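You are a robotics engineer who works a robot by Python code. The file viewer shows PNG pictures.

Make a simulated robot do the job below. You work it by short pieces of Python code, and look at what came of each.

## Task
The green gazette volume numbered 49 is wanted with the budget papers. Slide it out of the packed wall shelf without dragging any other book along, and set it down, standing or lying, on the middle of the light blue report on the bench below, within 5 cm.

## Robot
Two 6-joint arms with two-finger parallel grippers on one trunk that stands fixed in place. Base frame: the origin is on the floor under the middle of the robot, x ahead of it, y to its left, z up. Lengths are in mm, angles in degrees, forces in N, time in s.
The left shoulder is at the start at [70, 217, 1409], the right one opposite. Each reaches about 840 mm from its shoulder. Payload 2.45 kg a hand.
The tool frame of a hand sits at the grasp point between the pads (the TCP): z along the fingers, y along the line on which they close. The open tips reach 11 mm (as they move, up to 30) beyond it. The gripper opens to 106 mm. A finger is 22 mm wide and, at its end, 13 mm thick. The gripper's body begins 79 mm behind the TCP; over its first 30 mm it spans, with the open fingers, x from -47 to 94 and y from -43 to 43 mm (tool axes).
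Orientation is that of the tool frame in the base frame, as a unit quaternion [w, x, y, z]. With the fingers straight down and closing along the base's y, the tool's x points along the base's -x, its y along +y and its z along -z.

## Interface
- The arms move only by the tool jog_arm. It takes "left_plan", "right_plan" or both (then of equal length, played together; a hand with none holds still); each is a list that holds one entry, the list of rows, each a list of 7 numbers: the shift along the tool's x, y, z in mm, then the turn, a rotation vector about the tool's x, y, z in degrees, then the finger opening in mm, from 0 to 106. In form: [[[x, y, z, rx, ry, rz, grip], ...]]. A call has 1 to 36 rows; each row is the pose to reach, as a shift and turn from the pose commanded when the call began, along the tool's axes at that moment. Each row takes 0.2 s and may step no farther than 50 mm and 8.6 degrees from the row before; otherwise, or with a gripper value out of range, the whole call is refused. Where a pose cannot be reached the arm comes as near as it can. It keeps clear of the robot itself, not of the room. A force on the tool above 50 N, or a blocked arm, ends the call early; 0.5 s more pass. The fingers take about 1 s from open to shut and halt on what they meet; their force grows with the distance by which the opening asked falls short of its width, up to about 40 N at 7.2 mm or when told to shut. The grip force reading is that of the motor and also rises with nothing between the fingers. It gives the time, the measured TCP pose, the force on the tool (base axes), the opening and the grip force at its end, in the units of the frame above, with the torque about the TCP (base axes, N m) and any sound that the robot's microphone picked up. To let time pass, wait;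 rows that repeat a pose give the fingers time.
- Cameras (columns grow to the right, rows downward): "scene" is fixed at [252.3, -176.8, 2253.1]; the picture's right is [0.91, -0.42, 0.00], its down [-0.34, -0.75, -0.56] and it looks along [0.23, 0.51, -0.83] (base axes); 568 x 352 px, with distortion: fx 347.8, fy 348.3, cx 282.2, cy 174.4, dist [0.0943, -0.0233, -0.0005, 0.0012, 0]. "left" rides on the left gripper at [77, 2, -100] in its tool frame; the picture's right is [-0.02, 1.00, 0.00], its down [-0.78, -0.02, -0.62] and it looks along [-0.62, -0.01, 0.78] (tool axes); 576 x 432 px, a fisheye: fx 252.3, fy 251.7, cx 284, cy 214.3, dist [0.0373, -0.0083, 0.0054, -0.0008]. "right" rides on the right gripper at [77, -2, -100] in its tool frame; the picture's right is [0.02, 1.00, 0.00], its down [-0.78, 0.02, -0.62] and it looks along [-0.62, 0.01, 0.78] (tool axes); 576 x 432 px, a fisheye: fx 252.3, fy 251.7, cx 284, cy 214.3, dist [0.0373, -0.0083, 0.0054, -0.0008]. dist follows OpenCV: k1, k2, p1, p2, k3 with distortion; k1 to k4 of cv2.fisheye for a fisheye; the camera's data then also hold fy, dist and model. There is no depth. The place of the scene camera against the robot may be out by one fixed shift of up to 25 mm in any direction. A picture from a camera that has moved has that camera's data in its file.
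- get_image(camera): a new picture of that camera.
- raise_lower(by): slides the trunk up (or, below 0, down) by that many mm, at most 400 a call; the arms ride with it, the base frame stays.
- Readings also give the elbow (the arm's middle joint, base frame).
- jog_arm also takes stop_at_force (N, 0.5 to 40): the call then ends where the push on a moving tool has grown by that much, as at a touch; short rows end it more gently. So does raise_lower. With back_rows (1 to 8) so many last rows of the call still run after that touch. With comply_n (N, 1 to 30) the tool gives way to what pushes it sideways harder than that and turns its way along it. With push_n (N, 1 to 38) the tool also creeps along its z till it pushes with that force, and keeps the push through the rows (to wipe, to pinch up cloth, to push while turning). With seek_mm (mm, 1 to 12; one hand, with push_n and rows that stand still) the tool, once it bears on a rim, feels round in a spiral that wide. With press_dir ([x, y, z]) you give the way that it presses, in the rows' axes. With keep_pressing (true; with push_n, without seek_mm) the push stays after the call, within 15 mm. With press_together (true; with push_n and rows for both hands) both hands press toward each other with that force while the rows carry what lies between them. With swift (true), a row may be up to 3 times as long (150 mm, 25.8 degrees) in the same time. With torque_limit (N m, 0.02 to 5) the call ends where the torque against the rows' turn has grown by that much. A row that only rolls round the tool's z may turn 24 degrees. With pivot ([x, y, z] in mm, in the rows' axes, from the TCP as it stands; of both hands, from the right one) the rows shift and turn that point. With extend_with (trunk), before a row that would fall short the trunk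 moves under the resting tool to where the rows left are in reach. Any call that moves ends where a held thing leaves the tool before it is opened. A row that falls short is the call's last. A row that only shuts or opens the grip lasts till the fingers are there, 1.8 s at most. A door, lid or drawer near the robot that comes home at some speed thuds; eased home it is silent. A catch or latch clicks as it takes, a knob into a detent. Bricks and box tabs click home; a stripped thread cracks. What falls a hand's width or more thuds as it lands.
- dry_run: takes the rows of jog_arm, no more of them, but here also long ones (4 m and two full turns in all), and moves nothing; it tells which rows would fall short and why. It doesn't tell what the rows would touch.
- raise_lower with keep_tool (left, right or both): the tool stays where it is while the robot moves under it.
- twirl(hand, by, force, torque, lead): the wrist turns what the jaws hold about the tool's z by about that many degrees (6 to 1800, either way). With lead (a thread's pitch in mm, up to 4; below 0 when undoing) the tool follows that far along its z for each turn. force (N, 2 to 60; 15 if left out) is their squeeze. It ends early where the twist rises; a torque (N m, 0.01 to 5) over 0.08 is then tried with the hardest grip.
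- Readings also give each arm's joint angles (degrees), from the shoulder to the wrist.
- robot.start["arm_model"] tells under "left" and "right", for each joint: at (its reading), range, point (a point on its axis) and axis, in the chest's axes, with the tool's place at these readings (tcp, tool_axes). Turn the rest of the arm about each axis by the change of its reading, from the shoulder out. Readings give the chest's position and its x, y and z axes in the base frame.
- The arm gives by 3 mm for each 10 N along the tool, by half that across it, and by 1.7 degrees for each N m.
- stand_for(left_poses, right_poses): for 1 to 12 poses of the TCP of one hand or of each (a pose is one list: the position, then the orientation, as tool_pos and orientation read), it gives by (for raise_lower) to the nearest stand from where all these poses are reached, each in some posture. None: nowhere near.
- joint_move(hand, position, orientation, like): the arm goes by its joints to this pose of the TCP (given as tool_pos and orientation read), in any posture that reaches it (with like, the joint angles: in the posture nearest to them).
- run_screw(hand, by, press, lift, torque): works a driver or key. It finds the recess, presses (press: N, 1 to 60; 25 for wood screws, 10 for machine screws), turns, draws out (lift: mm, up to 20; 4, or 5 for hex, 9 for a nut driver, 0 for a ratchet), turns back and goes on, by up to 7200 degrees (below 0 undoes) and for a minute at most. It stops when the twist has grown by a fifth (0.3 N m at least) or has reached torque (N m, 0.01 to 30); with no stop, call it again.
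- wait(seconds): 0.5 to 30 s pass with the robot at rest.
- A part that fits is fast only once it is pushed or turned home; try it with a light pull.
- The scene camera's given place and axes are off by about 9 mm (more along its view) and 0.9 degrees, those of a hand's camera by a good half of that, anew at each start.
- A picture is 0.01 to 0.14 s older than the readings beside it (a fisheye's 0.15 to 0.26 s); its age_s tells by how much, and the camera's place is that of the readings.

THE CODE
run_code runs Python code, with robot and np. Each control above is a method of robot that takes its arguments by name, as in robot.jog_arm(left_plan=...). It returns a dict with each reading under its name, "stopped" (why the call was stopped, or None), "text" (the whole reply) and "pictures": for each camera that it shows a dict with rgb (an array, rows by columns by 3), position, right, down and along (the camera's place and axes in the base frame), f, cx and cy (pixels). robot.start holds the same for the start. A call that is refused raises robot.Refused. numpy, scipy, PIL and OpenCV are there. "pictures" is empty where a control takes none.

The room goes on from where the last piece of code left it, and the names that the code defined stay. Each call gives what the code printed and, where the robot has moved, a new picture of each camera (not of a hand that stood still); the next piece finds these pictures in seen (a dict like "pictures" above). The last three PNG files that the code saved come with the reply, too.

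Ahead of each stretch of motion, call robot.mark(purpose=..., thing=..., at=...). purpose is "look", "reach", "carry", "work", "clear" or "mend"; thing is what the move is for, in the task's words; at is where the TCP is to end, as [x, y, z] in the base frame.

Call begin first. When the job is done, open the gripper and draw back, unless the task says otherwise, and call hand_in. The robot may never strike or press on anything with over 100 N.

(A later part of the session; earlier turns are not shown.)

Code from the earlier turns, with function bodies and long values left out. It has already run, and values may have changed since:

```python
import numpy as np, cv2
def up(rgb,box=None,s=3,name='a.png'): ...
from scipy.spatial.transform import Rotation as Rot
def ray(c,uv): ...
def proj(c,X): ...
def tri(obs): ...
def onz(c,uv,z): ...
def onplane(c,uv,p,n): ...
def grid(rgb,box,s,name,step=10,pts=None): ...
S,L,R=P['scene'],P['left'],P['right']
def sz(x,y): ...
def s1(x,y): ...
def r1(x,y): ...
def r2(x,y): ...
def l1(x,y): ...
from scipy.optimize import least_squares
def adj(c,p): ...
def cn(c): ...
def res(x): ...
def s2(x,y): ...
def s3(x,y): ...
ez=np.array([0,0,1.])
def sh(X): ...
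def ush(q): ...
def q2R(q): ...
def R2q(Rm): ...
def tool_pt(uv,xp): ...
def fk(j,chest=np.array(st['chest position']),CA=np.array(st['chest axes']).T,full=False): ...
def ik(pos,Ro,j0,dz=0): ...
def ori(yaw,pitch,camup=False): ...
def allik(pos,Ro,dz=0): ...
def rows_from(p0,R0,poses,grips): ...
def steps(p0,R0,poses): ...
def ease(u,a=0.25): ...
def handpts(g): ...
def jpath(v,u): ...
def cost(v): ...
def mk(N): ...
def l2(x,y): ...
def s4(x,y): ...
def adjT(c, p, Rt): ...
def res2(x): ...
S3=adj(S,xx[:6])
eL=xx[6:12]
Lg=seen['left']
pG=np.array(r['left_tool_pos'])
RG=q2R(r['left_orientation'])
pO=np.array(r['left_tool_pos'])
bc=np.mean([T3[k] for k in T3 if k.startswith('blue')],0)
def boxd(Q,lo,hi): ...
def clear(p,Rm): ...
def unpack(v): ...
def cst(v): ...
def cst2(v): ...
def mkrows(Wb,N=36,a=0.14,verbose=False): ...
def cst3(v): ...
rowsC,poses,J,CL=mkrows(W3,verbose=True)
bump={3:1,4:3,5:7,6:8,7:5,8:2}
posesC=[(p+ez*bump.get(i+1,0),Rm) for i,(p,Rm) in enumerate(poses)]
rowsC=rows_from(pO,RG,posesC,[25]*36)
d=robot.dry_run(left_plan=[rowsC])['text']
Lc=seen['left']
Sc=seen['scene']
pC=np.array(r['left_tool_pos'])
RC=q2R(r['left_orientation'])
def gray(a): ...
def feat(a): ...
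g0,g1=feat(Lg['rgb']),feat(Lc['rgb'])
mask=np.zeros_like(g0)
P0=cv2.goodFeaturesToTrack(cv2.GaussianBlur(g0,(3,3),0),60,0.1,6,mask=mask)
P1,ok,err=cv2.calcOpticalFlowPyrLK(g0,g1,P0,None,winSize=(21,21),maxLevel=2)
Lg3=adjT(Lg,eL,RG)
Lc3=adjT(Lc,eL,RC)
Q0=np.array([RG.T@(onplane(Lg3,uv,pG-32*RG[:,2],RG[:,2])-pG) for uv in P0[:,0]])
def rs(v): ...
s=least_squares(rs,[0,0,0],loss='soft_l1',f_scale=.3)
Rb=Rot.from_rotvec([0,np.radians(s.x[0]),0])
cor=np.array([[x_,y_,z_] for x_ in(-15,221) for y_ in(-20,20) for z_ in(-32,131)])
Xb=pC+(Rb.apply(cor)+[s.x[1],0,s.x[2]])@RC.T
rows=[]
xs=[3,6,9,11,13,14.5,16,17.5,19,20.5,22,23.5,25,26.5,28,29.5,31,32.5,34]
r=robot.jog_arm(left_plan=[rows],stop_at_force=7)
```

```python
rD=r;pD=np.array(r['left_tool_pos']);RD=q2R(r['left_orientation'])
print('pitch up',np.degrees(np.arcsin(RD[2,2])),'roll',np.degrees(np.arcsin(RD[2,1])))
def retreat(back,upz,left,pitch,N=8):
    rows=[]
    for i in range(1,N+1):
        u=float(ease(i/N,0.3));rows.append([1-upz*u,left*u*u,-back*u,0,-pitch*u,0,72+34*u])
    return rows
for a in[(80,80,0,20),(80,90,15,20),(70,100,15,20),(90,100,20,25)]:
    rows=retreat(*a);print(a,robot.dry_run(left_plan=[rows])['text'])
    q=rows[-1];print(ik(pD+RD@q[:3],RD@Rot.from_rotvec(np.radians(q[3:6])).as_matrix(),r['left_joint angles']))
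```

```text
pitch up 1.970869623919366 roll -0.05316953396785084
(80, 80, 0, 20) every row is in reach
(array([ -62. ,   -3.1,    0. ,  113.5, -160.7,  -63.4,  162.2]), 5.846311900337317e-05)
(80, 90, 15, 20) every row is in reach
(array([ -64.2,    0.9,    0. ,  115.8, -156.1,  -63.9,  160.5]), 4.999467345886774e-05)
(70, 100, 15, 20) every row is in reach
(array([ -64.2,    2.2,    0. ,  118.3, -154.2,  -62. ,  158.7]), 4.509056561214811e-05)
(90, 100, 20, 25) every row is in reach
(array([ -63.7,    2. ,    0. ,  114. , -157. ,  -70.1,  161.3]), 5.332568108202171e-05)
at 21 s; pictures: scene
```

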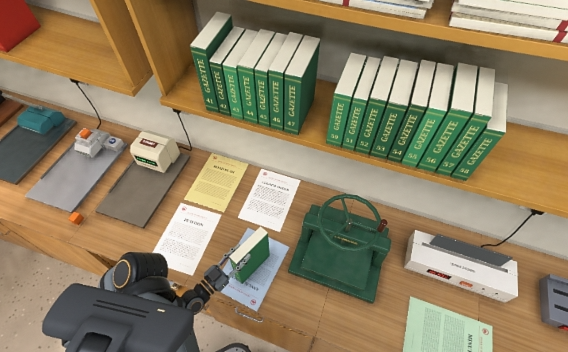

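```python
rows=retreat(90,100,18,24,N=9)
for q in rows: q[0]-=1
robot.mark(purpose="clear",thing="gazette volume 49",at=[float(v) for v in pD+RD@np.array(rows[-1][:3])])
r=robot.jog_arm(left_plan=[[[0.8,0,0,0,0,0,25],[0.8,0,0,0,0,0,72]]]);print(r['text'])
if r['stopped'] is None and r['left_opening']>65:
    d=robot.dry_run(left_plan=[rows])['text'];print(d)
    if 'every row' in d:
        r=robot.jog_arm(left_plan=[rows]);print(r['text'])
```

```text
clock: 23.0
left_tool_pos: [318.3, 313.3, 1021.6]
left_orientation: [0.702, -0.133, 0.686, 0.136]
left_wrist_force: [0.5, 0.2, -0.6]
left_torque: [-0.04, 0.02, 0.01]
left_opening: 71.7
left_gripper_force: 0.1
left_joint angles: [-52.3, 4.2, 0.0, 112.1, -137.1, -39.0, 146.4]
left_elbow: [-150.2, 240.7, 1205.0]
right_tool_pos: [306.4, -302.3, 1445.3]
right_orientation: [-0.001, 0.0, 1.0, 0.0]
right_wrist_force: [0.4, -0.5, 0.2]
right_torque: [-0.02, 0.01, 0.02]
right_opening: 106.0
right_gripper_force: 0.1
right_joint angles: [24.9, 146.6, 0.0, 121.1, 150.0, -88.3, 16.6]
right_elbow: [-10.2, -383.2, 1645.9]
left joints allow a turn about the tool's z of: [320.0, -20.0]
trunk travel left (down, up): [-882.0, 58.0]
chest position: [0.8, -1.2, 1409.2]
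chest axes: [[1.0, 0.0, -0.0005], [0.0, 1.0, 0.0004], [0.0005, -0.0004, 1.0]]
every row is in reach
clock: 25.2
left_tool_pos: [225.9, 293.9, 1120.5]
left_orientation: [0.829, -0.102, 0.525, 0.162]
left_wrist_force: [-0.4, 0.2, 0.0]
left_torque: [-0.03, 0.05, -0.01]
left_opening: 105.3
left_gripper_force: 0.0
left_joint angles: [-64.7, 1.4, 0.0, 115.1, -157.2, -68.3, 161.3]
left_elbow: [-186.4, 224.3, 1255.3]
right_tool_pos: [307.0, -303.4, 1445.4]
right_orientation: [-0.001, 0.0, 1.0, 0.001]
right_wrist_force: [-0.1, -0.2, -0.2]
right_torque: [0.02, 0.01, -0.02]
right_opening: 106.0
right_gripper_force: 0.0
right_joint angles: [24.9, 146.6, 0.0, 121.1, 150.0, -88.3, 16.5]
right_elbow: [-10.2, -383.2, 1645.9]
left joints allow a turn about the tool's z of: [330.0, -10.0]
trunk travel left (down, up): [-882.0, 58.0]
chest position: [1.5, 0.5, 1408.6]
chest axes: [[1.0, 0.0, -0.0002], [0.0, 1.0, 0.0004], [0.0002, -0.0004, 1.0]]
at 25 s; pictures: scene, left
```

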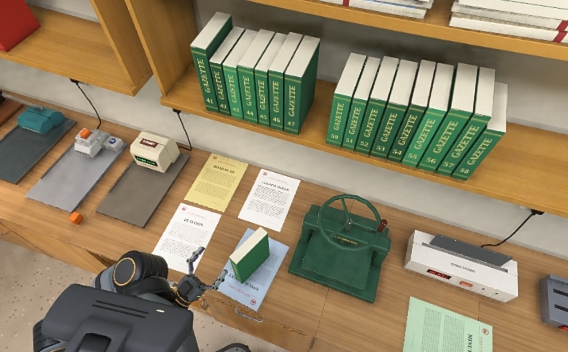

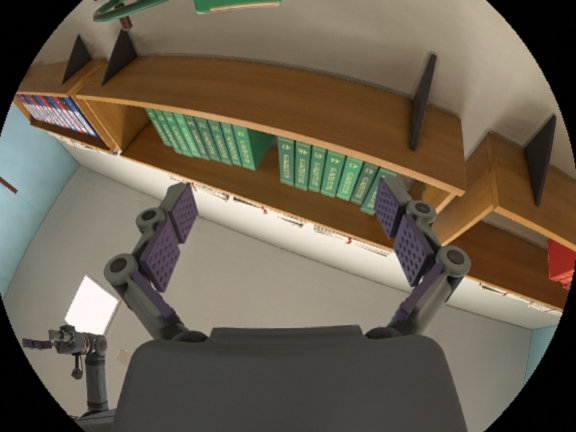

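```python
Sf=seen['scene']
grid(Sf['rgb'],(190,205,310,320),9,'s6.png',10)
df=np.clip(np.abs(S['rgb'].astype(int)-Sf['rgb'].astype(int))*3,0,255).astype(np.uint8)
up(df,None,2.5,'d.png')
```

```text
at 25 s; pictures: s6.png, d.png
```

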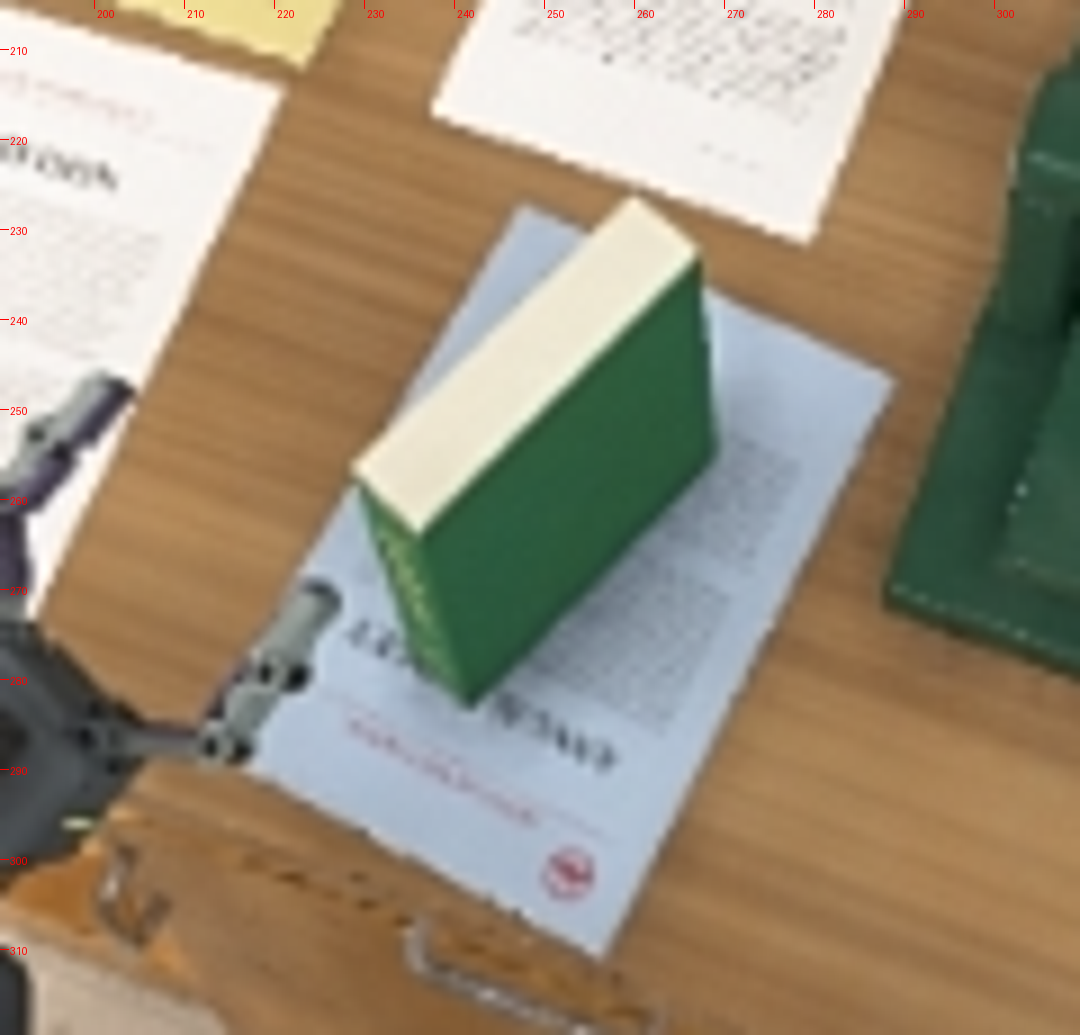

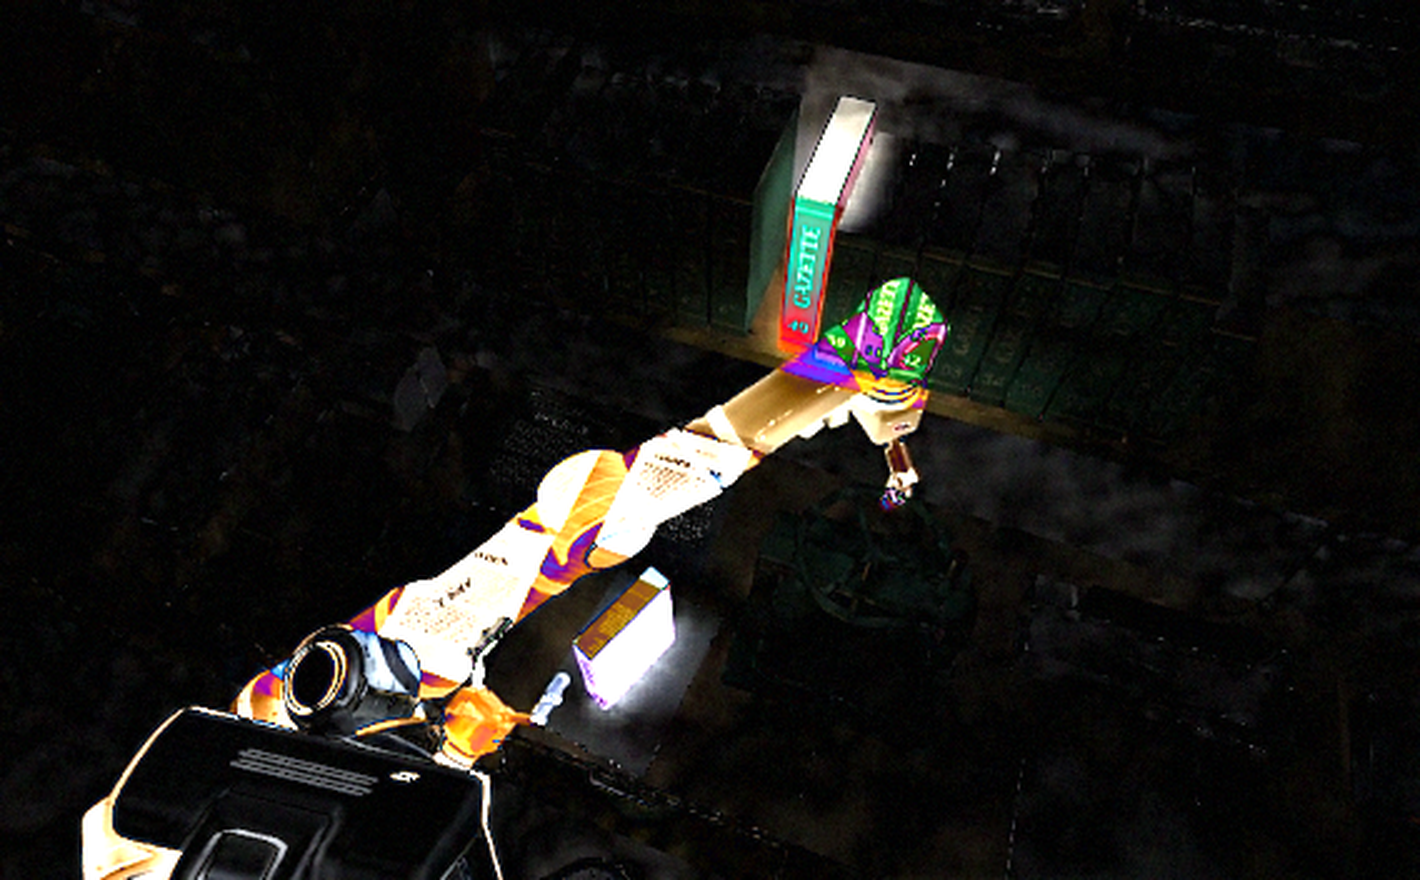

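```python
def s6(x,y): return (190+x/9-.5,205+y/9-.5)
z=800
rep=np.mean([onz(S3,uv,z) for uv in(s6(524,203),s6(895,381),s6(603,962),s1(209,738))],0)
bot=np.mean([onz(S3,uv,z) for uv in(s6(412,650),s6(720,455))],0)
top=np.mean([onz(S3,uv,z+236) for uv in(s6(352,468),s6(420,533),s6(699,252),s6(636,194))],0)
print(rep,bot,top,np.linalg.norm((bot-rep)[:2]),np.linalg.norm((top-rep)[:2]))
```

```text
[362.3 331.8 800. ] [367.  331.7 800. ] [ 365.9  330.3 1036. ] 4.673989612209095 3.908344234287809
at 25 s; pictures: none, as the robot has not moved
```

Request:
hand_in()

```text
Handed in.
```

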